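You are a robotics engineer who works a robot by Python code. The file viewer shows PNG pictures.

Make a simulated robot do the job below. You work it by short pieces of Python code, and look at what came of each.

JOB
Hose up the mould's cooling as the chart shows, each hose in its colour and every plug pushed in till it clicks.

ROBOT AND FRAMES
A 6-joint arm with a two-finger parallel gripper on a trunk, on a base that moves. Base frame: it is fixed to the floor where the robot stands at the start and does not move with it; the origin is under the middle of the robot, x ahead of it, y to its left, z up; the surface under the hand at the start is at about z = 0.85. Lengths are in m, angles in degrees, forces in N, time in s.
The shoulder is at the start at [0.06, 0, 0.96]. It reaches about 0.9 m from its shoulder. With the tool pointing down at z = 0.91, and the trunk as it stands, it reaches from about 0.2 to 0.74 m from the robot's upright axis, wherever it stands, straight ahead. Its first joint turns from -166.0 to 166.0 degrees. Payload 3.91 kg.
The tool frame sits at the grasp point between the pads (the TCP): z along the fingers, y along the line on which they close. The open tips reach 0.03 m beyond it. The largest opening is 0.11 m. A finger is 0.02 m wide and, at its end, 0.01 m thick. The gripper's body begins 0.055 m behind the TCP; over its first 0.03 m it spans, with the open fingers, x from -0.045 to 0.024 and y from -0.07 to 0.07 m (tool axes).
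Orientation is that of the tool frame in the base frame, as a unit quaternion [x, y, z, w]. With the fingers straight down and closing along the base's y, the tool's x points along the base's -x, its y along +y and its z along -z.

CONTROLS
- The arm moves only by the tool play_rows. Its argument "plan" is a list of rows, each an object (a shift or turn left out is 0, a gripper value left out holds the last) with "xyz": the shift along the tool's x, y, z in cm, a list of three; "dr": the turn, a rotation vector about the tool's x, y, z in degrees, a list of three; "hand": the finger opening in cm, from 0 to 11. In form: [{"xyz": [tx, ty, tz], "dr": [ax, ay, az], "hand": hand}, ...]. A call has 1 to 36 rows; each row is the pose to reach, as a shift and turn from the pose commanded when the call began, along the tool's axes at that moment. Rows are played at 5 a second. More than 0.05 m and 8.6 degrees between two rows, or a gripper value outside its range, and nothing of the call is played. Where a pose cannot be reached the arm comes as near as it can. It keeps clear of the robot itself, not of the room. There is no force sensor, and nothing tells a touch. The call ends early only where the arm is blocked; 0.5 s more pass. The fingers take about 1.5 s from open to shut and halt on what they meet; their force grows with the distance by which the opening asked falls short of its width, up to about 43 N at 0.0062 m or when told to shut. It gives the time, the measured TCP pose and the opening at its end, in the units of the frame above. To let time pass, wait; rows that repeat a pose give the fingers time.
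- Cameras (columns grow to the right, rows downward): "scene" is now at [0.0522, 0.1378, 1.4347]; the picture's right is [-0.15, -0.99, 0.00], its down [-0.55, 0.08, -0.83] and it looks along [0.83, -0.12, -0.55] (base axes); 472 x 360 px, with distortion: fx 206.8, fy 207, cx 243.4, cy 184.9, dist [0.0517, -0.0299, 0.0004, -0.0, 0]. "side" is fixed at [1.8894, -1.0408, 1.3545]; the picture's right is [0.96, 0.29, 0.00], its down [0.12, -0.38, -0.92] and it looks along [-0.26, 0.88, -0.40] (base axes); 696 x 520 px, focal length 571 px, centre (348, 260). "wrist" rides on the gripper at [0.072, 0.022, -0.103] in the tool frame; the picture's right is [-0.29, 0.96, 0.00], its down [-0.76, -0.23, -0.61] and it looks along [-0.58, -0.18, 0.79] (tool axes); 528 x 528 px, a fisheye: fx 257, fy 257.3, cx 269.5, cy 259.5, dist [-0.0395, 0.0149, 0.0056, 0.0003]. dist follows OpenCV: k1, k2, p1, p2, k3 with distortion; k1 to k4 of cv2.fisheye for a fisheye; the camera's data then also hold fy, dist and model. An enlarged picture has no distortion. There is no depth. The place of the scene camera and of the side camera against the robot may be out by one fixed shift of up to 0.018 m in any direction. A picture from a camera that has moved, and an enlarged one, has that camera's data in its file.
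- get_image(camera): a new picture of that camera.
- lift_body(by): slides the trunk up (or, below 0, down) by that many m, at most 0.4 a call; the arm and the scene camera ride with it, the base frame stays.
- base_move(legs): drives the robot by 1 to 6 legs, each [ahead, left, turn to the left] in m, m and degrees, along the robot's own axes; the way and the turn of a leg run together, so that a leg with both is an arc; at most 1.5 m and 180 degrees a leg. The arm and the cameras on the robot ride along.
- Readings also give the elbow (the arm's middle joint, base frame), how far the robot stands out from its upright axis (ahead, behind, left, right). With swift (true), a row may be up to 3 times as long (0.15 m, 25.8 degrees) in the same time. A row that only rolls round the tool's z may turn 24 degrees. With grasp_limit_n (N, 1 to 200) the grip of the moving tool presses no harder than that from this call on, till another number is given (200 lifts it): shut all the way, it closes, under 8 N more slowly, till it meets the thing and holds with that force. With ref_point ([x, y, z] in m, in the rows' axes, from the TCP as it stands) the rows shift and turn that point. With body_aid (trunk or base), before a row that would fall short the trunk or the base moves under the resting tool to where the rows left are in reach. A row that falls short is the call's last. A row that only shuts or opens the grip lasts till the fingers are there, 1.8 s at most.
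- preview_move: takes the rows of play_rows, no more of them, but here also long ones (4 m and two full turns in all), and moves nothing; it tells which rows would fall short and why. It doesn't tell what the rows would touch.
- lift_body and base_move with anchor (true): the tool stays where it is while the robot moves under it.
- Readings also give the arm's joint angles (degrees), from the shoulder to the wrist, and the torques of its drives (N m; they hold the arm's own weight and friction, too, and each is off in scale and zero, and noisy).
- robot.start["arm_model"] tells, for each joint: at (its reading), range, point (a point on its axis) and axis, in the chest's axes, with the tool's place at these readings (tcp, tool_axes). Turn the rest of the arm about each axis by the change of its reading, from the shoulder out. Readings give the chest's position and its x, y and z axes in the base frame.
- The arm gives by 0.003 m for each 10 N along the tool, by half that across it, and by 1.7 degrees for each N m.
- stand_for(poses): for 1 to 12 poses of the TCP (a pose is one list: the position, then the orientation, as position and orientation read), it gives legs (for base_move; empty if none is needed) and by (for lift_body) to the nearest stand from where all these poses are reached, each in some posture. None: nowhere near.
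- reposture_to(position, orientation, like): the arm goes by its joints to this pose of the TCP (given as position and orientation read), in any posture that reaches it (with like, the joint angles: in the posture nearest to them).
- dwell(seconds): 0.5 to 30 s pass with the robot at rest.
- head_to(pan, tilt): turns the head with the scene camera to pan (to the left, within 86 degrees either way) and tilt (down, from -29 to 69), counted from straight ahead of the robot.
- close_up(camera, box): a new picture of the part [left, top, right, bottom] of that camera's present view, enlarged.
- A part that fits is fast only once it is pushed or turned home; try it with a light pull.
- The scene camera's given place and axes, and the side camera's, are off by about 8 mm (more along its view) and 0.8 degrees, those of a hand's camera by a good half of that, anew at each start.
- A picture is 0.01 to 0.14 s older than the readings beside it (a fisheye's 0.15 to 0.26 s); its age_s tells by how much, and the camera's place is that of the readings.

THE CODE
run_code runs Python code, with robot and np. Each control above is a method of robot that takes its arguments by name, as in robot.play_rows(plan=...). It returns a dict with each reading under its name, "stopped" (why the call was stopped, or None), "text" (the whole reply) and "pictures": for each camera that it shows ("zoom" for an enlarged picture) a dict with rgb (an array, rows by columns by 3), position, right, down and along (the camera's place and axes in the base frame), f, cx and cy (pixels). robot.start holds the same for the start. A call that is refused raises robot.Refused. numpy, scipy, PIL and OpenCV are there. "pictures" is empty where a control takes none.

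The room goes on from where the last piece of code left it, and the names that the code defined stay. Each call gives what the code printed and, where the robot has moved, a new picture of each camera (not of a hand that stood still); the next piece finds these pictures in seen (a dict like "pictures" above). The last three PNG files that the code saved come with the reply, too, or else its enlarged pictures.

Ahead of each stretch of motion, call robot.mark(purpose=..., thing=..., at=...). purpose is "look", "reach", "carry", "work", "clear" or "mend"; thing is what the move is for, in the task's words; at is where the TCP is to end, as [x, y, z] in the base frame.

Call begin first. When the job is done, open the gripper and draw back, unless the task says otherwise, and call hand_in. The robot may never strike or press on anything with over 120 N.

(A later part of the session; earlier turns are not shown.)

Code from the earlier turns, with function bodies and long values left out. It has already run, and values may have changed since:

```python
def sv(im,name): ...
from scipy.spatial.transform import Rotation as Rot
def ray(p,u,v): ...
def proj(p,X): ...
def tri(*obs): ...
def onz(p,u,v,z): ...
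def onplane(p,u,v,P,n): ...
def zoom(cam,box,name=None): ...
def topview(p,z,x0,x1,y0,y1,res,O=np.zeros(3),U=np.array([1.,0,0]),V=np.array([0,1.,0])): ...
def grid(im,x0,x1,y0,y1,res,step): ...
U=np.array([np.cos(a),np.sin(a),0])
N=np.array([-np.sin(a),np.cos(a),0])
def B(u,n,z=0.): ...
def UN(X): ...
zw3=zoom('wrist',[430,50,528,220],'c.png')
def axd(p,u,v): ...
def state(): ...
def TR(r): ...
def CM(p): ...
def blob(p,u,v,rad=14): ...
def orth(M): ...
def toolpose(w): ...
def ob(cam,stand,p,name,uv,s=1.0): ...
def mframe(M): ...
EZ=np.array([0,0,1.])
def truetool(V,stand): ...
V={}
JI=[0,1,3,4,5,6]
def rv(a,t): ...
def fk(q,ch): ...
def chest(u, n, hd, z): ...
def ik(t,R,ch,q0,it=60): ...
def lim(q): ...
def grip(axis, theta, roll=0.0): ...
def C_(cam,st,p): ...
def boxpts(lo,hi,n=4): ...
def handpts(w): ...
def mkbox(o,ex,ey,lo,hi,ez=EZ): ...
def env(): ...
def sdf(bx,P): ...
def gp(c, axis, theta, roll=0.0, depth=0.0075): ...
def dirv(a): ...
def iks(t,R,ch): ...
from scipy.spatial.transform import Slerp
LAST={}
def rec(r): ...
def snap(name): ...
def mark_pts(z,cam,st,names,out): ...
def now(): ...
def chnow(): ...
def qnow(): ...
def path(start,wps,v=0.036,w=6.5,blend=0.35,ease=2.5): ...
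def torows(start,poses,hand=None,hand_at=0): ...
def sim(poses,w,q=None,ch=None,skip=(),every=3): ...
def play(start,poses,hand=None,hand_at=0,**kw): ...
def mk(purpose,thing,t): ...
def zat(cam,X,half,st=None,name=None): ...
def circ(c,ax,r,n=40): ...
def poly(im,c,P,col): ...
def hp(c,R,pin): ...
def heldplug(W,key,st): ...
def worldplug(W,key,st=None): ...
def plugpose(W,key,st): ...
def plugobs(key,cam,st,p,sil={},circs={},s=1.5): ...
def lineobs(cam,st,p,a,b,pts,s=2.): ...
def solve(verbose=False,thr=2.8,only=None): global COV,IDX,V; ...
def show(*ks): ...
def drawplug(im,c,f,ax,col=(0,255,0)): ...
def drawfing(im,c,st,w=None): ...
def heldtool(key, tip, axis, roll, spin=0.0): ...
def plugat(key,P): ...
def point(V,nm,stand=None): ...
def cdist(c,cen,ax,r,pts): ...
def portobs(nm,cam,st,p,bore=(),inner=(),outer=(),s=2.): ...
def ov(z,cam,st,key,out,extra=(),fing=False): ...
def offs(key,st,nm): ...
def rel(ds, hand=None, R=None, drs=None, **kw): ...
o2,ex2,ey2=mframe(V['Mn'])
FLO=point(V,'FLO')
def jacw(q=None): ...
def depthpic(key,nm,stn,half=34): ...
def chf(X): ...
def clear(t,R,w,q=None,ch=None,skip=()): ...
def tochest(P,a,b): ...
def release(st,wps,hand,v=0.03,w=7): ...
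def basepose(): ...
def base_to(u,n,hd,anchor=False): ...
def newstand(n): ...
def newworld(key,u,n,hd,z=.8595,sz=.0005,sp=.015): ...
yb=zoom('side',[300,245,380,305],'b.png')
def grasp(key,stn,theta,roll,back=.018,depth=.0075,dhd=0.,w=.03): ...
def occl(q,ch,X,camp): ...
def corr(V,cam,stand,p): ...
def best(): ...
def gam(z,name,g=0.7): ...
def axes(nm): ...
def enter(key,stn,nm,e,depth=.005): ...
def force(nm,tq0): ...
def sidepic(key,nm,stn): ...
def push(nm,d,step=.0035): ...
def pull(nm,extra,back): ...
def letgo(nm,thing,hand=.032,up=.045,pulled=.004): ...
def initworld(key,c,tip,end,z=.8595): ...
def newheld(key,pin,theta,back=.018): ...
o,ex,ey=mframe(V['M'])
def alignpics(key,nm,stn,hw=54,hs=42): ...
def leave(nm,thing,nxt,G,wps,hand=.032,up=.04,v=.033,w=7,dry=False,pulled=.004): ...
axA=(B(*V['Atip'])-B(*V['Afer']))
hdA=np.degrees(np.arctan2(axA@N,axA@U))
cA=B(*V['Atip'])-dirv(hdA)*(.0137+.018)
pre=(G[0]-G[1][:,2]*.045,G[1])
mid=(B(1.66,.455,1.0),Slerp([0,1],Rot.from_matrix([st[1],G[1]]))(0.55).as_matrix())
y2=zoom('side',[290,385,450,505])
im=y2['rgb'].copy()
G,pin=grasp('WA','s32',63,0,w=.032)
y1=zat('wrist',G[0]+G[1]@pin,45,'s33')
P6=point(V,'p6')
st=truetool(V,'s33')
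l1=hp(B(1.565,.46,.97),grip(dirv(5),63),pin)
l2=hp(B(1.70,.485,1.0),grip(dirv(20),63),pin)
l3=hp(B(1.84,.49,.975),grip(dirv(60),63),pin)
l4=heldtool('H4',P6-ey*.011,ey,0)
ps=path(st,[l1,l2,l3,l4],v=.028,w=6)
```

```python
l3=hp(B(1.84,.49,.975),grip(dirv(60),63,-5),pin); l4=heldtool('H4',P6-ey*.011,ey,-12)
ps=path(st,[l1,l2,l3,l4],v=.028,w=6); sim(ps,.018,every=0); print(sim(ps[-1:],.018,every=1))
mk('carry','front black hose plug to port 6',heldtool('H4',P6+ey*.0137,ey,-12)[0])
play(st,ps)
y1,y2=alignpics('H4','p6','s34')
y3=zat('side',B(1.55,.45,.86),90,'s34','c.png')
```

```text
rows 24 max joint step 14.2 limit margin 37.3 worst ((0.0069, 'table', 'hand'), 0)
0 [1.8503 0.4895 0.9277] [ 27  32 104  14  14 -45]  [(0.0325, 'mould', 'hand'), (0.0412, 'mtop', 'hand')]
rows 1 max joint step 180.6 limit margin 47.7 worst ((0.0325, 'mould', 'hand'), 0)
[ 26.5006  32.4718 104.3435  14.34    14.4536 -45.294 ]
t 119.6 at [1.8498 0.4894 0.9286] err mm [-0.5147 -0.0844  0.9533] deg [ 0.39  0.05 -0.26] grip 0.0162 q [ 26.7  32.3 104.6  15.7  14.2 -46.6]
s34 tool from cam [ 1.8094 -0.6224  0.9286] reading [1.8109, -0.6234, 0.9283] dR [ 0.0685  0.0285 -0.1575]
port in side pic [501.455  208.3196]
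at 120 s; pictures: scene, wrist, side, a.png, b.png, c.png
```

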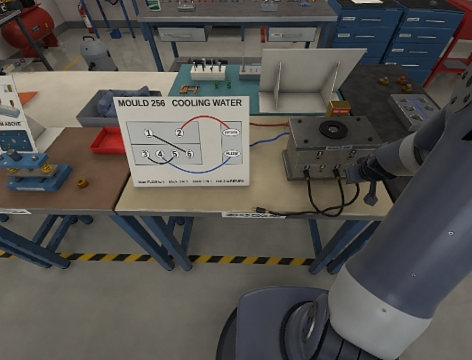

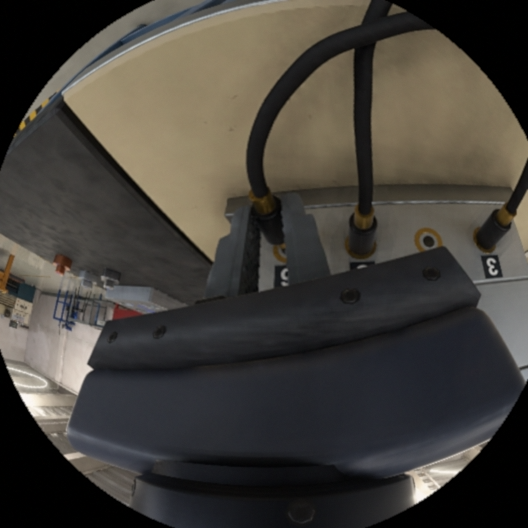

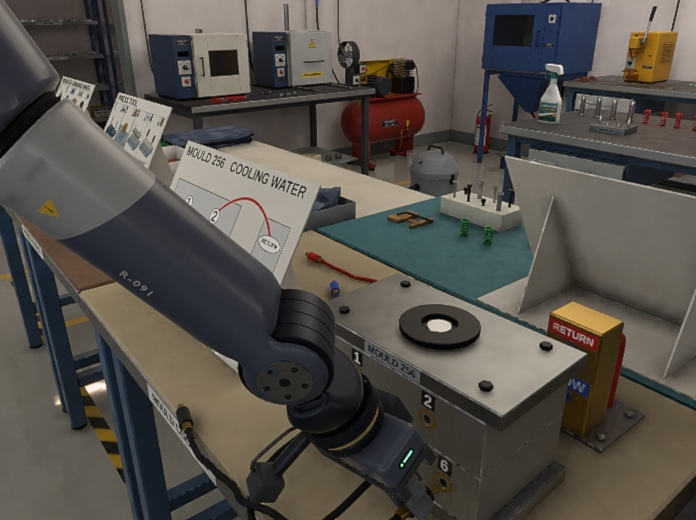

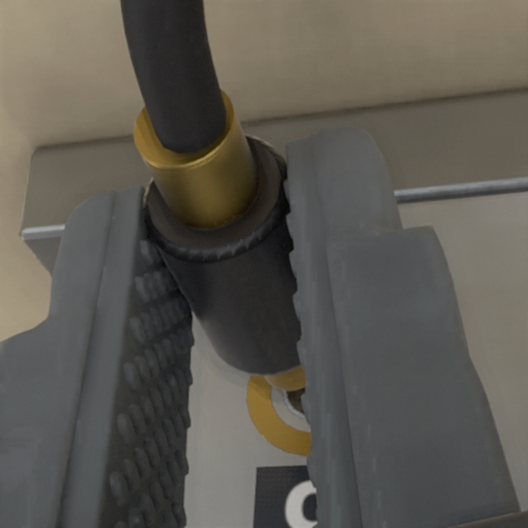

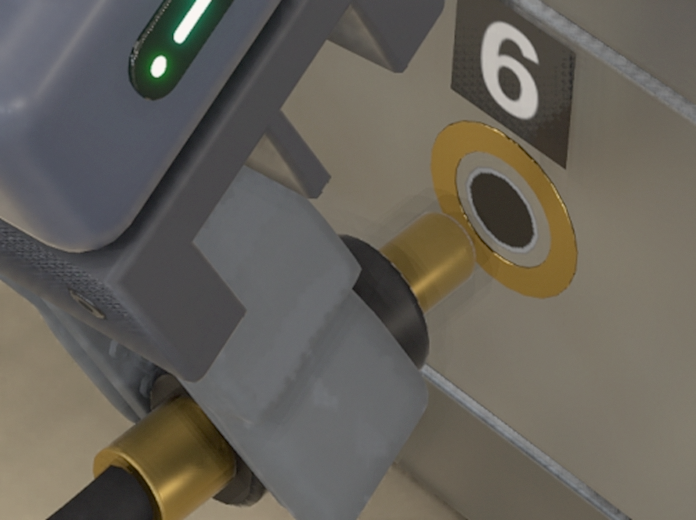

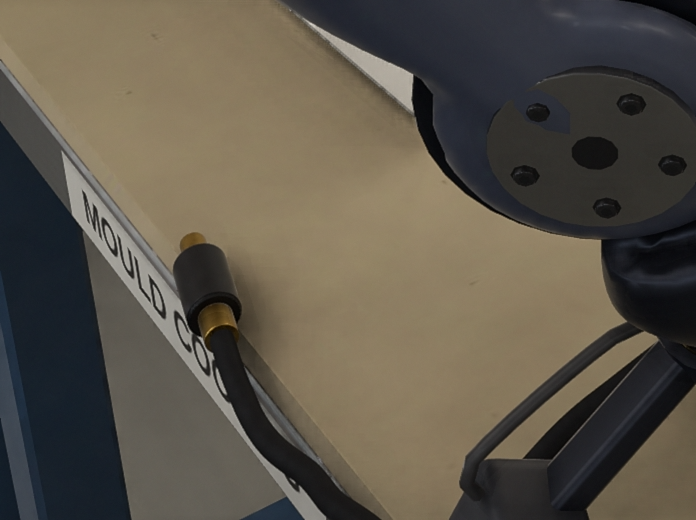

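```python
plugobs('H4','side','s34',y2,sil=dict(nose=[(387,244),(420,218),(428,307),(460,283)],fer=[(118,437),(175,397),(185,515),(228,482)]),circs=dict(tip=[(445,215),(466,235),(473,260)],end=[(94,468),(112,454),(140,472),(158,505)],front=[(365,243),(405,278),(427,335)]),s=1.5)
ob('side','s34',y2,'p6',blob(y2,502,209,55),1.0)
plugobs('H4','wrist','s34',y1,sil=dict(fer=[(139,152),(173,210),(237,118),(256,172)]),circs=dict(end=[(158,167),(190,165),(223,140),(134,132)],fer0=[(205,228),(240,213)],front=[(245,371),(272,374),(297,366)],tip=[(282,389),(298,390)]),s=1.5)
portobs('p6','wrist','s34',y1,outer=[(247,398),(256,428),(280,449),(303,456),(250,378)],inner=[(271,395),(281,419),(303,431)],bore=[(287,395),(292,408),(302,416)],s=1.5)
y3=zoom('wrist',[405,215,455,265]); u,v=proj(C_('wrist','s34',y3),point(V,'p4')); uv=blob(y3,u,v,60); print(u,v,uv); ob('wrist','s34',y3,'p4',uv,3)
solve(); show('H4','w_s34'); e=offs('H4','s34','p6')
ov(y1,'wrist','s34','H4','a.png',extra=['p6']); ov(y2,'side','s34','H4','b.png',extra=['p6'])
```

```text
219.4560190213357 282.9795649535928 (np.float64(222.87533808704205), np.float64(287.32579296778954))
rms 0.624
H4 [-0.0168  0.0003  0.0346  0.4652  0.0074] +- [0.0003 0.0002 0.0006 0.0046 0.0041]
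w_s34 [ 0.0008 -0.0007 -0.0004 -0.0013  0.0001  0.0008] +- [0.0005 0.0005 0.0005 0.0014 0.0013 0.0014]
nose - port: right, in, up (mm) [  0.29 -10.62   1.28] +- [0.2  0.27 0.27] axis right/up (deg) [-0.22  0.58] +- [0.22 0.28]
at 120 s; pictures: a.png, b.png
```

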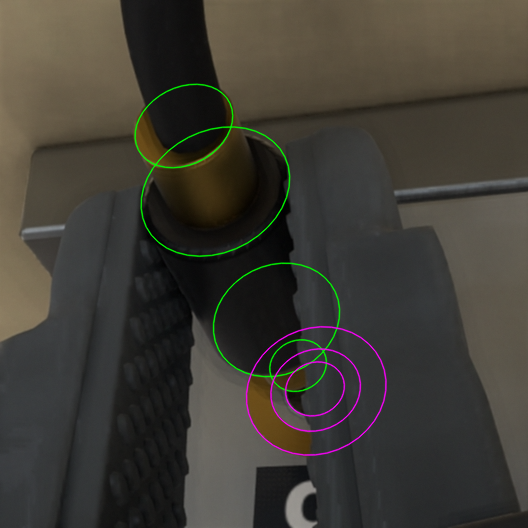

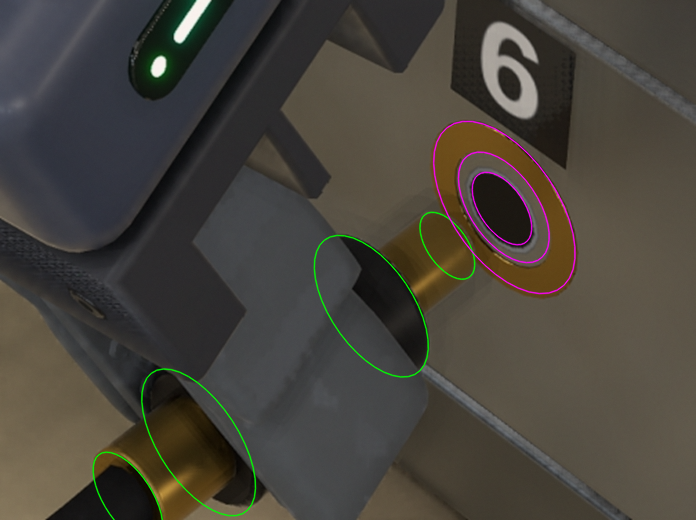

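```python
def seat(key,stn,nm,e,pre,press=.0205,back=.0165,limit=9.):
    tq0=np.array(LAST['joint torques'])[JI]; ex,ey=axes(nm)
    enter(key,stn,nm,e); F=force(nm,tq0); sidepic(key,nm,pre+'a')
    f,_=heldplug(V,key,pre+'a'); d=(f-point(V,nm))@ey
    if F>limit or d<-.0122: print('not freely in; stop here'); return tq0
    push(nm,press); force(nm,tq0); zA,_=sidepic(key,nm,pre+'b'); gam(zA,'c.png')
    pull(nm,0,back); force(nm,tq0); sidepic(key,nm,pre+'c'); return tq0
tq0=seat('H4','s34','p6',e,'s35')
```

```text
t 121.1 cam [1.8491 0.503  0.9286] tcp [1.8504 0.5034 0.9274] grip 0.0162 tq [-1.89, -12.79, 0.08, -5.98, 0.11, -0.75, -0.11]
force right,in,up [-2.1  4.4 -0.4]
s35a tool from cam [ 1.8164 -0.6107  0.9286] reading [1.8177, -0.611, 0.9274] dR [-0.0002  0.0013 -0.0407]
sleeve front - port by readings (mm) [ -0.2 -10.9   0.6] axis right/up [-0.  -0.1]
t 122.4 cam [1.8479 0.5136 0.9285] tcp [1.8497 0.5138 0.9282] grip 0.0162 tq [-7.79, -13.6, 0.05, -13.02, 1.05, -3.71, 0.05]
force right,in,up [-4.3 26.4 -3.4]
s35b tool from cam [ 1.8213 -0.6011  0.9286] reading [1.8229, -0.602, 0.9282] dR [-0.0793 -0.0048 -0.1346]
sleeve front - port by readings (mm) [-0.8 -0.7  0.5] axis right/up [ 0. -1.]
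t 126.3 cam [1.8484 0.512  0.9281] tcp [1.8498 0.5145 0.9279] grip 0.0162 tq [1.22, -12.25, 0.37, -1.74, -0.17, 0.66, -0.08]
force right,in,up [-1.2 -7.7  0.9]
s35c tool from cam [ 1.8208 -0.6028  0.928 ] reading [1.8234, -0.6015, 0.9279] dR [ 0.1201 -0.1487 -0.0267]
sleeve front - port by readings (mm) [-0.5 -0.6  0.9] axis right/up [-0.2  0.5]
at 128 s; pictures: scene, wrist, side, c.png, a.png, b.png
```

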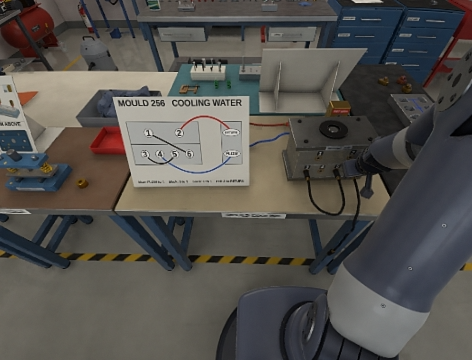

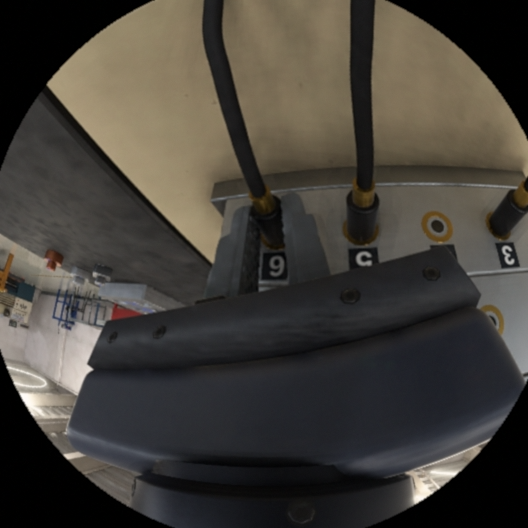

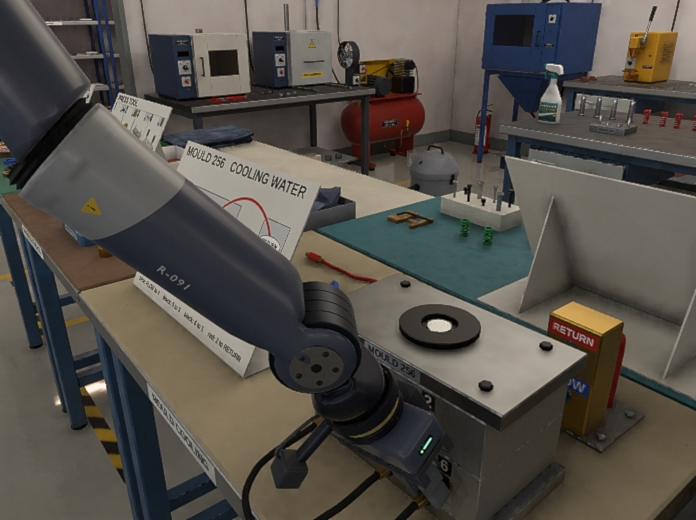

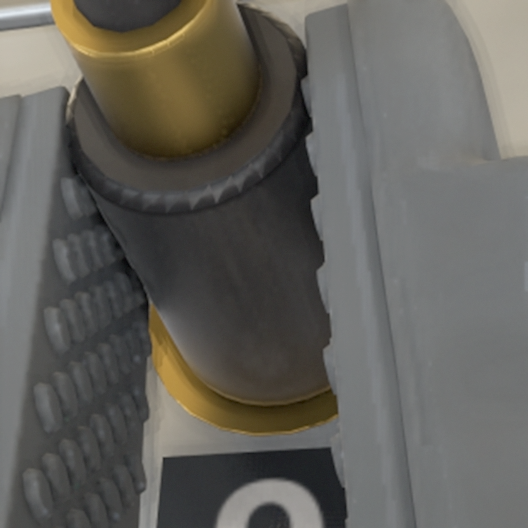

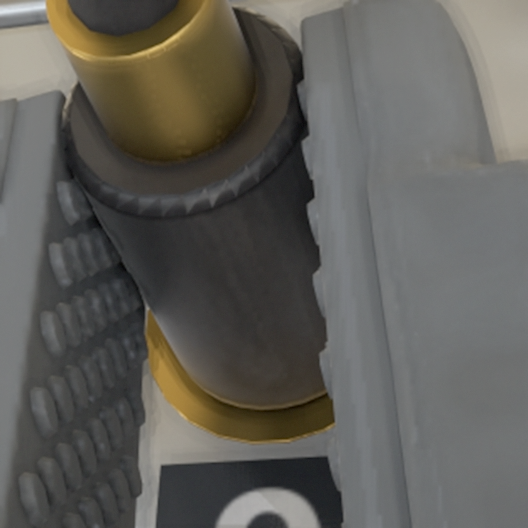

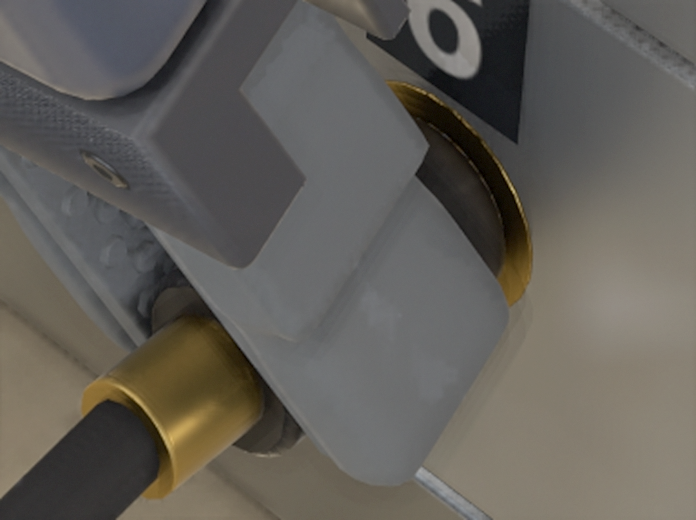

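```python
c=C_('side','s17',yb)
newworld('WL',1.37,.8,135); initworld('WL',c,(292,320),(316,435))
plugobs('WL','side','s17',yb,sil=dict(sleeve=[(261,355),(268,410),(341,350),(350,400)],fer=[(286,410),(338,405)]),circs=dict(tip=[(292,306)],front=[(298,314)],fer0=[(311,386)],rear=[(308,371)]),s=2)
solve(only=['WL']); show('WL'); print(np.degrees(V['WL'][3:])); ov(yb,'side','s17','WL','a.png')
f,ax=worldplug(V,'WL'); cL=f-ax*.018
for stn in [(1.78,.125,-1,1.139),(1.78,.125,10,1.139),(1.74,.14,-1,1.139),(1.80,.11,10,1.139)]:
    ch_=chest(*stn); print(stn)
    for th,ro,hd in[(55,0,180),(55,0,170),(55,0,160),(55,5,165),(62,0,170),(50,0,170)]:
        t,R=gp(cL,dirv(hd),th,ro); s=[q for q in iks(t,R,ch_) if q[4]>0]
        print('  ',th,ro,hd,[np.round(q).astype(int).tolist() for q in s[:1]],clear(t,R,.05,s[0],ch_,skip=('table',)) if s else '')
```

```text
rms 0.383
WL [ 1.3453  0.8019  0.8595 -0.0014  2.5538] +- [0.0011 0.0009 0.0005 0.0118 0.0147]
[ -0.0817 146.3225]
(1.78, 0.125, -1, 1.139)
   55 0 180 [[-26, 88, 21, 36, 61, -80]] [(0.0129, 'chart', 'fore'), (0.0209, 'chart2', 'hand'), (0.0683, 'mtop', 'fore')]
   55 0 170 [[-27, 83, 31, 37, 50, -74]] [(0.0027, 'chart', 'fore'), (0.0057, 'chart2', 'hand'), (0.0825, 'mtop', 'fore')]
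   55 0 160 [[-29, 80, 38, 36, 41, -66]] [(-0.0104, 'chart', 'fore'), (-0.0081, 'chart2', 'hand'), (0.093, 'mtop', 'fore')]
   55 5 165 [[-27, 84, 29, 38, 52, -67]] [(0.0052, 'chart', 'fore'), (0.0065, 'chart2', 'hand'), (0.0794, 'mtop', 'fore')]
   62 0 170 [[-29, 85, 24, 27, 56, -64]] [(-0.0161, 'chart', 'fore'), (0.0079, 'chart2', 'hand'), (0.0931, 'mtop', 'fore')]
   50 0 170 [[-26, 82, 35, 46, 47, -82]] [(0.0051, 'chart2', 'hand'), (0.0157, 'chart', 'fore'), (0.0698, 'mtop', 'fore')]
(1.78, 0.125, 10, 1.139)
   55 0 180 [[-14, 87, 23, 37, 60, -82]] [(0.0104, 'chart', 'fore'), (0.0209, 'chart2', 'hand'), (0.0735, 'mtop', 'fore')]
   55 0 170 [[-15, 82, 33, 38, 50, -76]] [(0.0004, 'chart', 'fore'), (0.0057, 'chart2', 'hand'), (0.0862, 'mtop', 'fore')]
   55 0 160 [[-17, 79, 40, 37, 40, -68]] [(-0.0122, 'chart', 'fore'), (-0.0081, 'chart2', 'hand'), (0.0959, 'mtop', 'fore')]
   55 5 165 [[-15, 83, 31, 38, 52, -69]] [(0.0029, 'chart', 'fore'), (0.0065, 'chart2', 'hand'), (0.0831, 'mtop', 'fore')]
   62 0 170 [[-17, 84, 27, 27, 55, -66]] [(-0.0185, 'chart', 'fore'), (0.0079, 'chart2', 'hand'), (0.0987, 'mtop', 'fore')]
   50 0 170 [[-14, 82, 36, 46, 47, -84]] [(0.0051, 'chart2', 'hand'), (0.0135, 'chart', 'fore'), (0.0725, 'mtop', 'fore')]
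(1.74, 0.14, -1, 1.139)
   55 0 180 [[-24, 81, 36, 40, 56, -88]] [(0.004, 'chart', 'fore'), (0.0209, 'chart2', 'hand'), (0.0901, 'mtop', 'fore')]
   55 0 170 [[-25, 77, 43, 41, 46, -82]] [(-0.0054, 'chart', 'fore'), (0.0057, 'chart2', 'hand'), (0.0968, 'mtop', 'fore')]
   55 0 160 [[-26, 75, 50, 42, 37, -75]] [(-0.0167, 'chart', 'fore'), (-0.0081, 'chart2', 'hand'), (0.1047, 'mtop', 'fore')]
   55 5 165 [[-24, 78, 42, 42, 48, -75]] [(-0.003, 'chart', 'fore'), (0.0065, 'chart2', 'hand'), (0.0946, 'mtop', 'fore')]
   62 0 170 [[-27, 78, 39, 30, 50, -71]] [(-0.0247, 'chart', 'fore'), (0.0079, 'chart2', 'hand'), (0.1166, 'mtop', 'fore')]
   50 0 170 [[-23, 77, 46, 50, 45, -91]] [(0.0051, 'chart2', 'hand'), (0.0078, 'chart', 'fore'), (0.0811, 'mtop', 'fore')]
(1.8, 0.11, 10, 1.139)
   55 0 180 [[-15, 95, 6, 34, 67, -75]] [(0.0169, 'chart', 'fore'), (0.0209, 'chart2', 'hand'), (0.0417, 'mtop', 'fore')]
   55 0 170 [[-16, 87, 22, 35, 54, -70]] [(0.0049, 'chart', 'fore'), (0.0057, 'chart2', 'hand'), (0.0701, 'mtop', 'fore')]
   55 0 160 [[-18, 83, 31, 34, 44, -62]] [(-0.0087, 'chart', 'fore'), (-0.0081, 'chart2', 'hand'), (0.0847, 'mtop', 'fore')]
   55 5 165 [[-16, 88, 20, 35, 56, -63]] [(0.0065, 'chart2', 'hand'), (0.0076, 'chart', 'fore'), (0.0655, 'mtop', 'fore')]
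   62 0 170 [[-18, 90, 13, 25, 61, -61]] [(-0.0131, 'chart', 'fore'), (0.0079, 'chart2', 'hand'), (0.071, 'mtop', 'fore')]
   50 0 170 [[-15, 86, 26, 43, 51, -78]] [(0.0051, 'chart2', 'hand'), (0.0179, 'chart', 'fore'), (0.0611, 'mtop', 'fore')]
at 128 s; pictures: a.png
```

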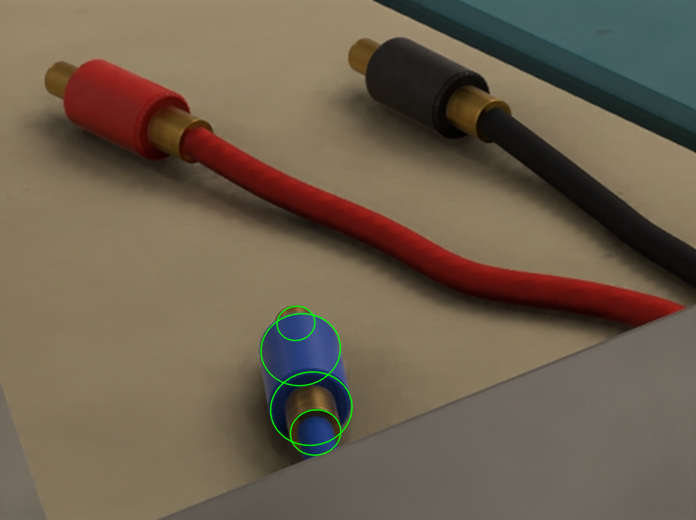

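```python
_env=env
def env():
    E=_env(); t=np.arctan2(.6652-.515,1.1138-.85)
    E['chart']=mkbox(B(1.285,.515,.85),U,N*np.cos(t)-EZ*np.sin(t),(-.21,-.002,0),(.21,.005,.305),N*np.sin(t)+EZ*np.cos(t))
    t=np.arctan2(.64-.705,1.07-.85); E['chart2']=mkbox(B(1.41,.705,.85),U,N*np.cos(t)-EZ*np.sin(t),(-.01,-.04,0),(.01,0,.23),N*np.sin(t)+EZ*np.cos(t))
    E['table']=mkbox(B(0,0),U,N,(0,.392,.80),(3,1.6,.85)); E['frame']=mkbox(B(0,0),U,N,(0,.415,.72),(3,.47,.81)); E['leg']=mkbox(B(0,0),U,N,(1.94,.41,0),(2.10,.47,.81))
    return E
c=C_('wrist','s3',zw3); print('gusset tip',UN(onz(c,365,36,.853)),UN(onz(c,393,3,.853)))
for stn in [(1.78,.125,-1,1.139),(1.76,.135,-1,1.139)]:
    ch_=chest(*stn); print(stn)
    for th,ro,hd in[(47,7,160),(47,7,155),(47,7,150),(44,7,150),(44,7,155),(42,7,150),(50,7,160)]:
        t,R=gp(cL,dirv(hd),th,ro,depth=.006); s=[q for q in iks(t,R,ch_) if q[4]>0]
        print('  ',th,ro,hd,[np.round(q).astype(int).tolist() for q in s[:1]],clear(t,R,.036,s[0],ch_) if s else '')
y=zat('scene',B(1.87,.35,.65),45,None); gam(y,'a.png')
```

```text
gusset tip [1.4108 0.6954 0.853 ] [1.3966 0.7024 0.853 ]
(1.78, 0.125, -1, 1.139)
   47 7 160 [[-26, 81, 39, 53, 43, -77]] [(0.0002, 'table', 'hand'), (0.0225, 'chart2', 'hand'), (0.0236, 'chart', 'fore')]
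   47 7 155 [[-27, 79, 43, 54, 38, -75]] [(0.0002, 'table', 'hand'), (0.0174, 'chart', 'fore'), (0.0174, 'chart2', 'hand')]
   47 7 150 [[-27, 78, 47, 56, 33, -73]] [(0.0002, 'table', 'hand'), (0.0092, 'chart', 'fore'), (0.012, 'chart2', 'hand')]
   44 7 150 [[-27, 78, 49, 64, 32, -82]] [(0.0002, 'table', 'hand'), (0.0086, 'chart2', 'hand'), (0.0147, 'chart', 'fore')]
   44 7 155 [[-26, 79, 46, 62, 37, -82]] [(0.0002, 'table', 'hand'), (0.015, 'chart2', 'hand'), (0.0238, 'chart', 'fore')]
   42 7 150 [[-27, 78, 50, 70, 31, -87]] [(0.0002, 'table', 'hand'), (0.0064, 'chart2', 'hand'), (0.0184, 'chart', 'fore')]
   50 7 160 [[-26, 81, 37, 47, 45, -71]] [(0.0002, 'table', 'hand'), (0.017, 'chart', 'fore'), (0.0248, 'chart2', 'hand')]
(1.76, 0.135, -1, 1.139)
   47 7 160 [[-24, 78, 46, 56, 42, -82]] [(0.0002, 'table', 'hand'), (0.0204, 'chart', 'fore'), (0.0225, 'chart2', 'hand')]
   47 7 155 [[-25, 77, 49, 58, 37, -81]] [(0.0002, 'table', 'hand'), (0.0142, 'chart', 'fore'), (0.0174, 'chart2', 'hand')]
   47 7 150 [[-26, 75, 53, 61, 32, -80]] [(0.0002, 'table', 'hand'), (0.007, 'chart', 'fore'), (0.012, 'chart2', 'hand')]
   44 7 150 [[-26, 75, 55, 69, 31, -88]] [(0.0002, 'table', 'hand'), (0.0086, 'chart2', 'hand'), (0.0125, 'chart', 'fore')]
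   44 7 155 [[-25, 77, 51, 65, 36, -88]] [(0.0002, 'table', 'hand'), (0.015, 'chart2', 'hand'), (0.0206, 'chart', 'fore')]
   42 7 150 [[-25, 75, 56, 75, 31, -94]] [(0.0002, 'table', 'hand'), (0.0064, 'chart2', 'hand'), (0.0161, 'chart', 'fore')]
   50 7 160 [[-25, 78, 44, 50, 44, -76]] [(0.0002, 'table', 'hand'), (0.0137, 'chart', 'fore'), (0.0248, 'chart2', 'hand')]
at 131 s; pictures: a.png
```

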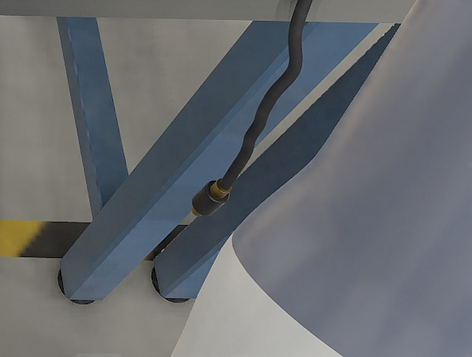

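```python
yA1=y
GL=gp(cL,dirv(158),46,6,depth=.0062)
st=best(); Rm=Slerp([0,1],Rot.from_matrix([st[1],GL[1]]))
P1_=(B(1.67,.52,1.09),Rm(0.45).as_matrix())
leave('p6','black plug in port 6','blue hose free plug',GL,[(B(1.80,.46,1.04),Rm(0.15).as_matrix()),P1_],hand=.036,dry=True)
ch=chnow(); ch2=(B(1.78,.125,1.139),ch[1]); st2=tochest(P1_,ch,ch2)
preL=(GL[0]-GL[1][:,2]*.02+EZ*.045+N*.004,GL[1])
q=[q for q in iks(*st2,ch2) if q[4]>0 and abs(q[3])<120][0]
ps=path(st2,[(B(1.53,.785,1.12),GL[1]),(B(1.42,.80,1.0),GL[1]),preL],v=.033); sim(ps,.036,q=q,ch=ch2,every=2)
```

```text
0 [1.8394 0.4848 0.9682] [ 26  26 105  10  20 -41]  [(0.0366, 'mould', 'hand'), (0.0485, 'mtop', 'hand')]
3 [1.7986 0.4654 1.0343] [ 25  15 106  20  34 -54]  [(0.0497, 'mtop', 'hand'), (0.0525, 'mould', 'hand')]
6 [1.7188 0.4975 1.0712] [ 17  13 100  25  43 -57]  [(0.0333, 'mtop', 'hand'), (0.0339, 'ring', 'hand')]
9 [1.67 0.52 1.09] [ 11  15  95  28  48 -59]  [(0.0336, 'ring', 'hand'), (0.0409, 'mtop', 'hand')]
rows 10 max joint step 8.8 limit margin 45.9 worst ((0.0331, 'ring', 'hand'), 8)
0 [1.8042 0.6451 1.1792] [ 11  16  95  28  48 -59]  [(0.1188, 'ring', 'hand'), (0.1288, 'mtop', 'hand')]
2 [1.7616 0.6668 1.17  ] [  6  20  92  32  48 -62]  [(0.1106, 'ring', 'hand'), (0.1204, 'mtop', 'hand')]
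4 [1.7068 0.6948 1.1582] [  1  26  87  36  48 -66]  [(0.1003, 'ring', 'hand'), (0.1097, 'mtop', 'hand')]
6 [1.6519 0.7228 1.1463] [ -4  32  80  40  50 -69]  [(0.1017, 'ring', 'hand'), (0.102, 'mtop', 'hand')]
8 [1.597  0.7508 1.1345] [ -8  40  71  44  53 -72]  [(0.0946, 'chart', 'hand'), (0.1179, 'ring', 'hand')]
10 [1.5438 0.7759 1.1182] [-12  48  61  46  56 -74]  [(0.0822, 'chart', 'hand'), (0.101, 'ring', 'hand')]
12 [1.4972 0.7894 1.084 ] [-15  55  56  48  55 -74]  [(0.0495, 'chart', 'hand'), (0.0802, 'mtop', 'hand')]
14 [1.455  0.7952 1.0381] [-19  61  52  49  50 -74]  [(0.0432, 'chart', 'hand'), (0.0711, 'mtop', 'hand')]
16 [1.4163 0.7972 0.9901] [-23  68  47  50  47 -73]  [(0.0595, 'chart', 'flange'), (0.065, 'chart2', 'hand')]
18 [1.397  0.7875 0.9467] [-25  72  47  53  43 -76]  [(0.0308, 'chart', 'fore'), (0.0391, 'chart2', 'hand')]
19 [1.3946 0.7862 0.941 ] [-25  72  47  53  42 -77]  [(0.0281, 'chart', 'fore'), (0.036, 'chart2', 'hand')]
rows 20 max joint step 5.2 limit margin 45.2 worst ((0.0281, 'chart', 'fore'), 19)
at 134 s; pictures: none, as the robot has not moved
```

```python
leave('p6','black plug in port 6','blue hose free plug',GL,[(B(1.80,.46,1.04),Rm(0.15).as_matrix()),P1_],hand=.036)
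rec(robot.lift_body(by=0.09)); base_to(1.78,.125,-1)
st=best(); preL=(GL[0]-GL[1][:,2]*.025+EZ*.055+N*.006,GL[1])
ps=path(st,[(B(1.53,.785,1.12),GL[1]),(B(1.43,.80,1.01),GL[1]),preL],v=.033); sim(ps,.036,every=0)
play(st,ps)
newstand('s36'); y1=zat('wrist',cL,50,'s36'); gam(y1,'a.png'); ov(y1,'wrist','s36','WL','b.png')
y2=zat('scene',B(1.52,.68,1.08),55,None,'c.png')
```

```text
rows 10 max joint step 8.8 limit margin 45.9 worst ((0.0331, 'ring', 'hand'), 8)
t 139.1 at [1.6693 0.5206 1.0884] err mm [-0.7083  0.6351 -1.5871] deg [-0.6   0.23  0.15] grip 0.0363 q [ 11.7  16.   94.1  28.   48.7 -58.8]
base [ 1.78   0.125 -1.026] t 142.5
rows 19 max joint step 5.3 limit margin 45.8 worst ((0.0323, 'chart', 'fore'), 18)
t 147.4 at [1.3974 0.7872 0.9533] err mm [-0.5479 -0.0515 -1.3055] deg [-0.21  0.12 -0.04] grip 0.0363 q [-24.3  70.5  48.1  52.6  43.4 -76.2]
s36 tool from cam [ 1.5992 -0.1232  0.9533] reading [1.6003, -0.1226, 0.9533] dR [-0.0208 -0.0497 -0.2064]
at 147 s; pictures: scene, wrist, side, a.png, b.png, c.png
```

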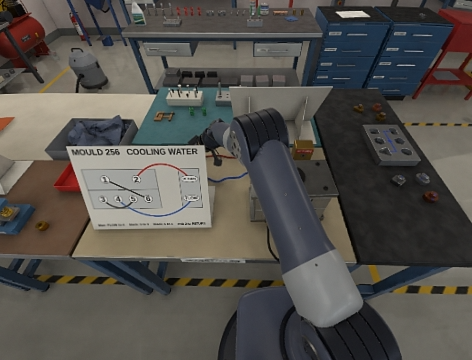

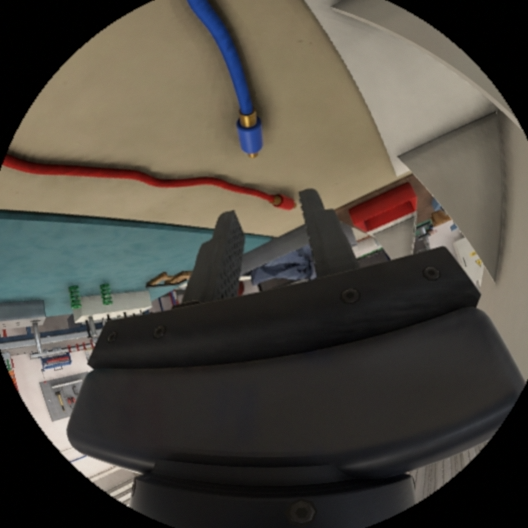

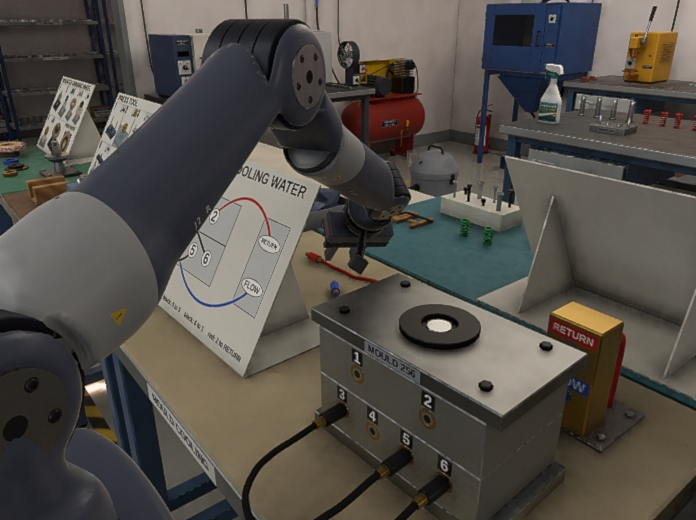

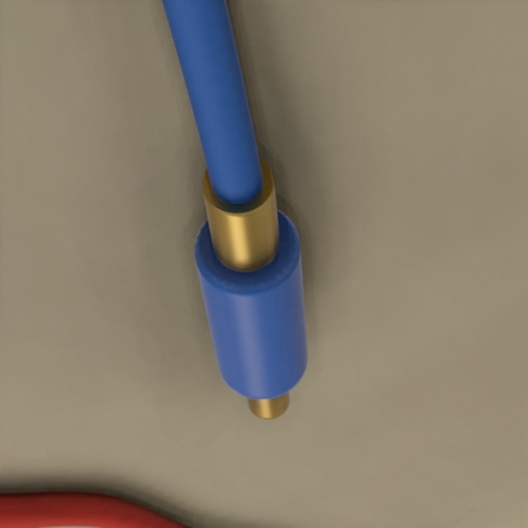

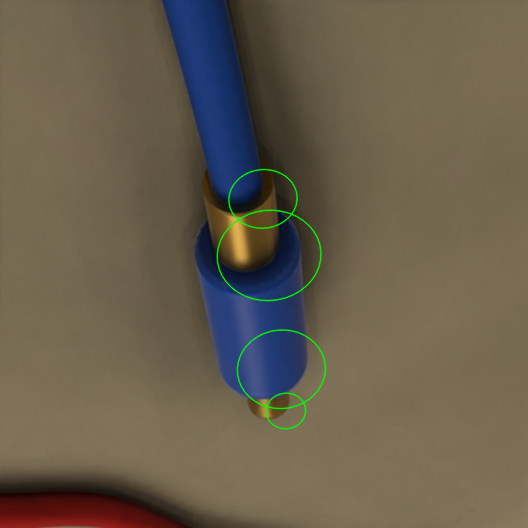

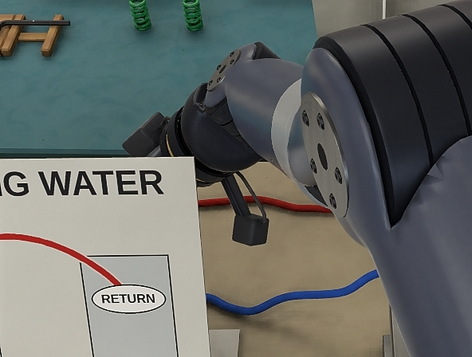

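```python
newworld('WL2',1.35,.8,147); initworld('WL2',C_('wrist','s36',y1),(268,401),(238,186))
plugobs('WL2','wrist','s36',y1,sil=dict(fer=[(204,205),(211,248),(276,200),(278,240)],sleeve=[(198,280),(219,370),(302,260),(308,350)]),circs=dict(end=[(203,190),(222,212),(255,210),(273,180)],tip=[(255,414),(270,419),(286,409)],front=[(238,393),(265,399),(295,387)],fer0=[(235,270),(262,267)]),s=1.5)
solve(only=['WL2']); show('WL2'); print(np.degrees(V['WL2'][3:])); ov(y1,'wrist','s36','WL2','a.png')
f,ax=worldplug(V,'WL2'); c_=f-ax*.0165; hd=np.degrees(V['WL2'][4])
for h in(hd+5,hd+8,hd+11):
    G=gp(c_,dirv(h),46,4,depth=.0068); print(h); sim(path(truetool(V,'s36'),[G],v=.02),.036,every=0,skip=('table',)); print(clear(*G,.036))
```

```text
rms 0.49
WL2 [ 1.3511  0.8022  0.8596 -0.0157  2.5651] +- [0.0007 0.0004 0.0005 0.0083 0.0057]
[ -0.8988 146.9678]
151.96779303900743
rows 7 max joint step 2.6 limit margin 40.9 worst ((0.0108, 'chart2', 'hand'), 6)
[(0.0012, 'table', 'hand'), (0.0108, 'chart2', 'hand'), (0.0667, 'chart', 'flange')]
154.96779303900743
rows 7 max joint step 1.9 limit margin 40.1 worst ((0.0148, 'chart2', 'hand'), 6)
[(0.0012, 'table', 'hand'), (0.0148, 'chart2', 'hand'), (0.0727, 'chart', 'flange')]
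157.96779303900743
rows 7 max joint step 1.8 limit margin 39.2 worst ((0.018, 'chart2', 'hand'), 6)
[(0.0012, 'table', 'hand'), (0.018, 'chart2', 'hand'), (0.079, 'chart', 'flange')]
at 147 s; pictures: a.png
```

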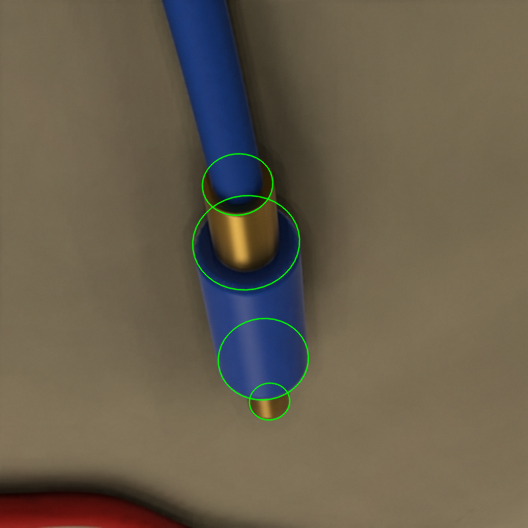

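```python
G,pin=grasp('WL2','s36',46,4,back=.0165,depth=.0068,dhd=8,w=.036); newheld('H5',pin,46,back=.0165)
newstand('s37'); y1=zat('wrist',G[0]+G[1]@pin,45,'s37'); ov(y1,'wrist','s37','H5','a.png',fing=True); gam(y1,'b.png')
```

```text
rows 7 max joint step 1.9 limit margin 40.1 worst ((0.0013, 'table', 'hand'), 6)
t 149.8 grip 0.0165 err [ 2.2997 -1.2442  1.1082] [ 0.4703 -2.5314  0.4067] [0.49, -22.23, -0.04, -5.38, 0.38, 0.05, -0.04]
s37 tool from cam [ 1.5865 -0.1195  0.8823] reading [1.5887, -0.1194, 0.883] dR [0.04   0.0829 0.0071]
at 150 s; pictures: scene, wrist, side, a.png, b.png
```

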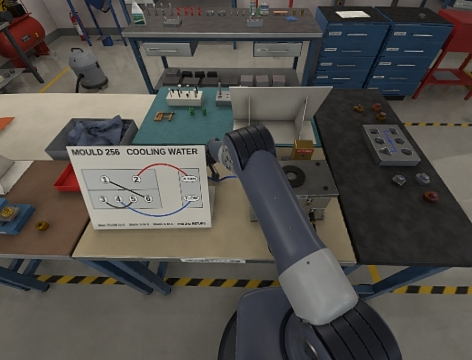

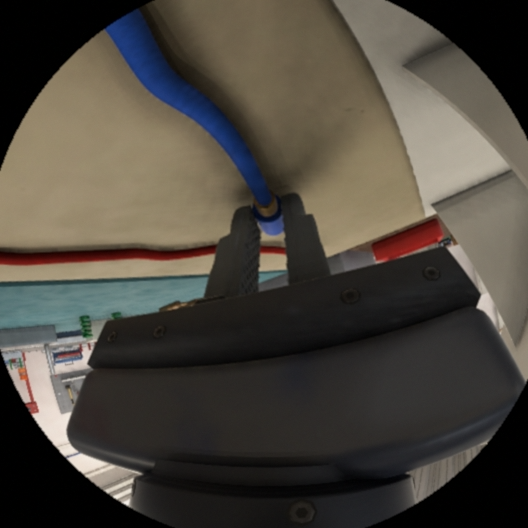

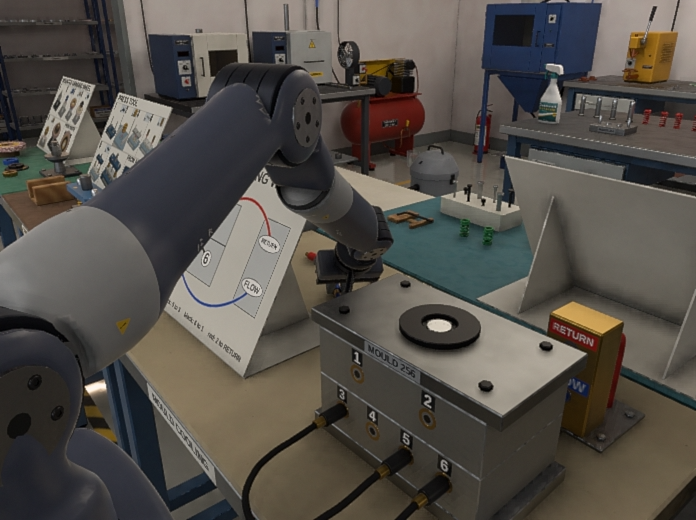

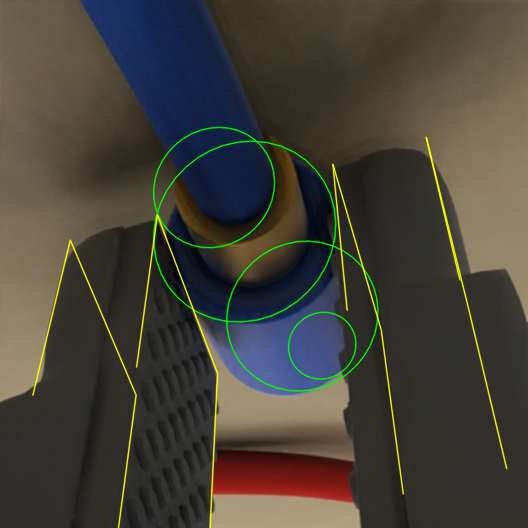

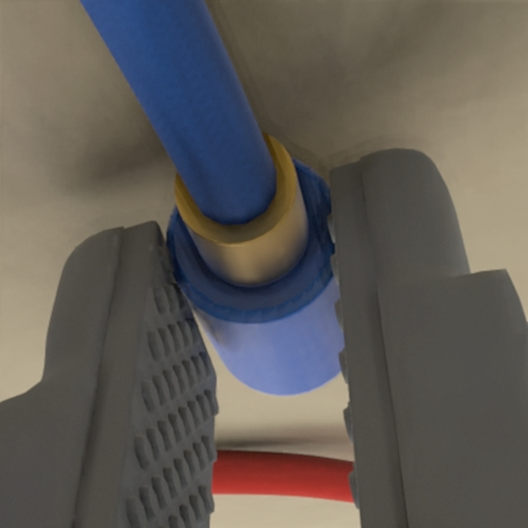

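```python
st=truetool(V,'s37'); TH=46
wa=(st[0]+EZ*.07+U*.02+N*.012,st[1])
wb=hp(B(1.57,.77,1.16),grip(dirv(160),TH),pin)
wc=hp(B(1.80,.67,1.28),grip(dirv(175),TH),pin)
wd=hp(B(2.01,.56,1.15),grip(dirv(190),TH),pin)
we=hp(B(2.00,.46,1.01),grip(dirv(185),TH),pin)
ps=path(st,[wa,wb,wc,wd,we],v=.034,w=6.5); q=sim(ps,.018,every=2)
root=FLO-ey2*.042
print([round(np.linalg.norm(p[0]+p[1]@pin-root),2) for p in ps])
print(robot.preview_move(plan=torows(st,ps))['text'])
```

```text
0 [1.3875 0.785  0.889 ] [-26  77  47  55  35 -79]  [(0.009, 'table', 'hand'), (0.0163, 'chart', 'fore')]
2 [1.402  0.7932 0.938 ] [-25  71  49  52  39 -75]  [(0.0268, 'chart', 'fore'), (0.0397, 'chart2', 'hand')]
4 [1.4379 0.7901 0.9927] [-22  64  55  50  42 -77]  [(0.0491, 'chart', 'hand'), (0.0616, 'mtop', 'hand')]
6 [1.4796 0.7826 1.0446] [-18  56  60  49  46 -79]  [(0.0353, 'chart', 'hand'), (0.0555, 'mtop', 'hand')]
8 [1.5212 0.7751 1.0965] [-14  49  63  48  51 -80]  [(0.0545, 'chart', 'hand'), (0.08, 'ring', 'hand')]
10 [1.5645 0.7659 1.1458] [-10  43  64  46  58 -81]  [(0.096, 'chart', 'hand'), (0.1222, 'ring', 'hand')]
12 [1.6125 0.7515 1.1874] [ -4  39  65  45  66 -84]  [(0.1265, 'chart', 'hand'), (0.155, 'mtop', 'hand')]
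14 [1.6655 0.7318 1.221 ] [  2  35  65  45  75 -88]  [(0.1698, 'ring', 'hand'), (0.1747, 'chart', 'hand')]
16 [1.7213 0.7089 1.25  ] [  8  33  63  44  84 -93]  [(0.1934, 'ring', 'hand'), (0.2026, 'mtop', 'hand')]
18 [1.777  0.6858 1.2748] [ 15  32  60  44  94 -97]  [(0.2173, 'ring', 'hand'), (0.2273, 'mtop', 'hand')]
20 [1.8314 0.6617 1.2793] [  22   32   58   42  102 -104]  [(0.2218, 'ring', 'hand'), (0.2318, 'mtop', 'hand')]
22 [1.8847 0.6364 1.2618] [  28   34   59   40  107 -113]  [(0.2043, 'ring', 'hand'), (0.2143, 'mtop', 'hand')]
24 [1.9371 0.6103 1.2297] [  34   37   59   36  110 -124]  [(0.1768, 'ring', 'hand'), (0.1829, 'mtop', 'hand')]
26 [1.9893 0.5841 1.1971] [  39   42   58   31  112 -134]  [(0.1636, 'mtop', 'hand'), (0.1662, 'ring', 'hand')]
28 [2.0224 0.5535 1.1573] [  43   44   61   26  110 -142]  [(0.1469, 'mtop', 'hand'), (0.1563, 'ring', 'hand')]
30 [2.0261 0.5159 1.1061] [  47   44   71   24  103 -148]  [(0.114, 'mtop', 'hand'), (0.1309, 'ring', 'hand')]
32 [2.0224 0.4776 1.0534] [  50   45   80   22   94 -154]  [(0.1009, 'mtop', 'hand'), (0.1173, 'mould', 'hand')]
34 [2.0209 0.4618 1.0317] [  52   46   84   22   90 -156]  [(0.1069, 'mtop', 'hand'), (0.119, 'mould', 'hand')]
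rows 35 max joint step 5.6 limit margin 2.6 worst ((0.009, 'table', 'hand'), 0)
[np.float64(0.49), np.float64(0.48), np.float64(0.47), np.float64(0.46), np.float64(0.44), np.float64(0.43), np.float64(0.41), np.float64(0.4), np.float64(0.39), np.float64(0.38), np.float64(0.38), np.float64(0.37), np.float64(0.37), np.float64(0.36), np.float64(0.36), np.float64(0.36), np.float64(0.36), np.float64(0.36), np.float64(0.36), np.float64(0.36), np.float64(0.36), np.float64(0.36), np.float64(0.35), np.float64(0.34), np.float64(0.33), np.float64(0.33), np.float64(0.33), np.float64(0.33), np.float64(0.33), np.float64(0.33), np.float64(0.32), np.float64(0.32), np.float64(0.32), np.float64(0.32), np.float64(0.33)]
every row is in reach
at 150 s; pictures: scene, wrist, side
```

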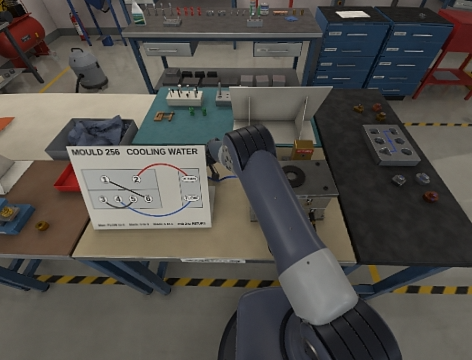

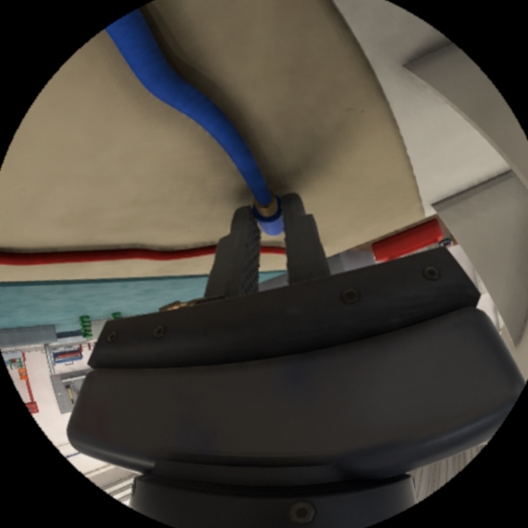

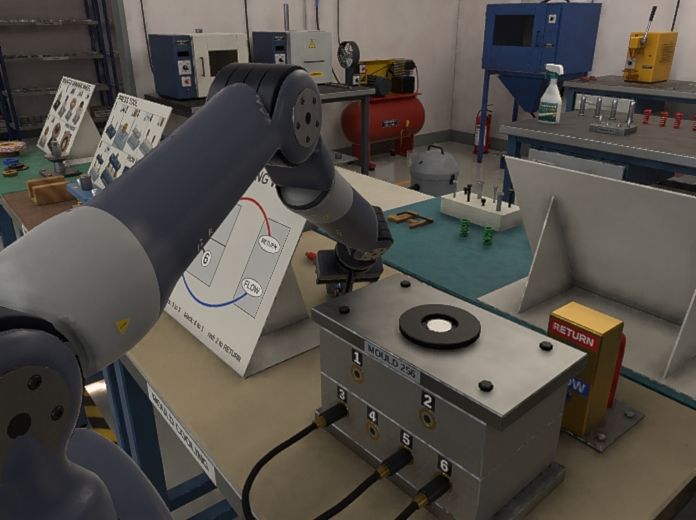

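```python
wb=hp(B(1.57,.78,1.17),grip(dirv(158),TH),pin)
wc=hp(B(1.81,.745,1.27),grip(dirv(160),TH,-8),pin)
wd=hp(B(2.04,.68,1.10),grip(dirv(165),TH,-12),pin)
ps=path(st,[wa,wb,wc,wd],v=.034,w=6.5); q=sim(ps,.018,every=4)
pv=robot.preview_move(plan=torows(st,ps))['text']; print(pv)
```

```text
0 [1.3875 0.785  0.8891] [-26  77  47  55  35 -79]  [(0.0091, 'table', 'hand'), (0.0163, 'chart', 'fore')]
4 [1.4381 0.7917 0.9948] [-22  63  54  50  42 -76]  [(0.0496, 'chart', 'hand'), (0.0625, 'mtop', 'hand')]
8 [1.5204 0.7811 1.1019] [-14  49  62  47  51 -78]  [(0.0582, 'chart', 'hand'), (0.0866, 'ring', 'hand')]
12 [1.6135 0.7682 1.1946] [ -5  39  63  44  63 -80]  [(0.1412, 'chart', 'hand'), (0.168, 'mtop', 'hand')]
16 [1.7333 0.7498 1.2517] [  8  34  61  44  75 -89]  [(0.2031, 'ring', 'hand'), (0.2088, 'mtop', 'hand')]
20 [1.8518 0.7273 1.2639] [  22   35   58   45   85 -100]  [(0.2076, 'ring', 'hand'), (0.2154, 'mtop', 'hand')]
24 [1.9594 0.6982 1.1949] [  34   41   59   45   87 -117]  [(0.1483, 'ring', 'hand'), (0.1494, 'mtop', 'hand')]
28 [2.0538 0.6717 1.1252] [  43   52   54   43   91 -129]  [(0.1468, 'mtop', 'hand'), (0.1616, 'ring', 'hand')]
29 [2.0591 0.6702 1.1213] [  43   52   53   43   91 -130]  [(0.1488, 'mtop', 'hand'), (0.1644, 'ring', 'hand')]
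rows 30 max joint step 4.4 limit margin 24.2 worst ((0.0091, 'table', 'hand'), 0)
every row is in reach
at 150 s; pictures: scene, wrist, side
```

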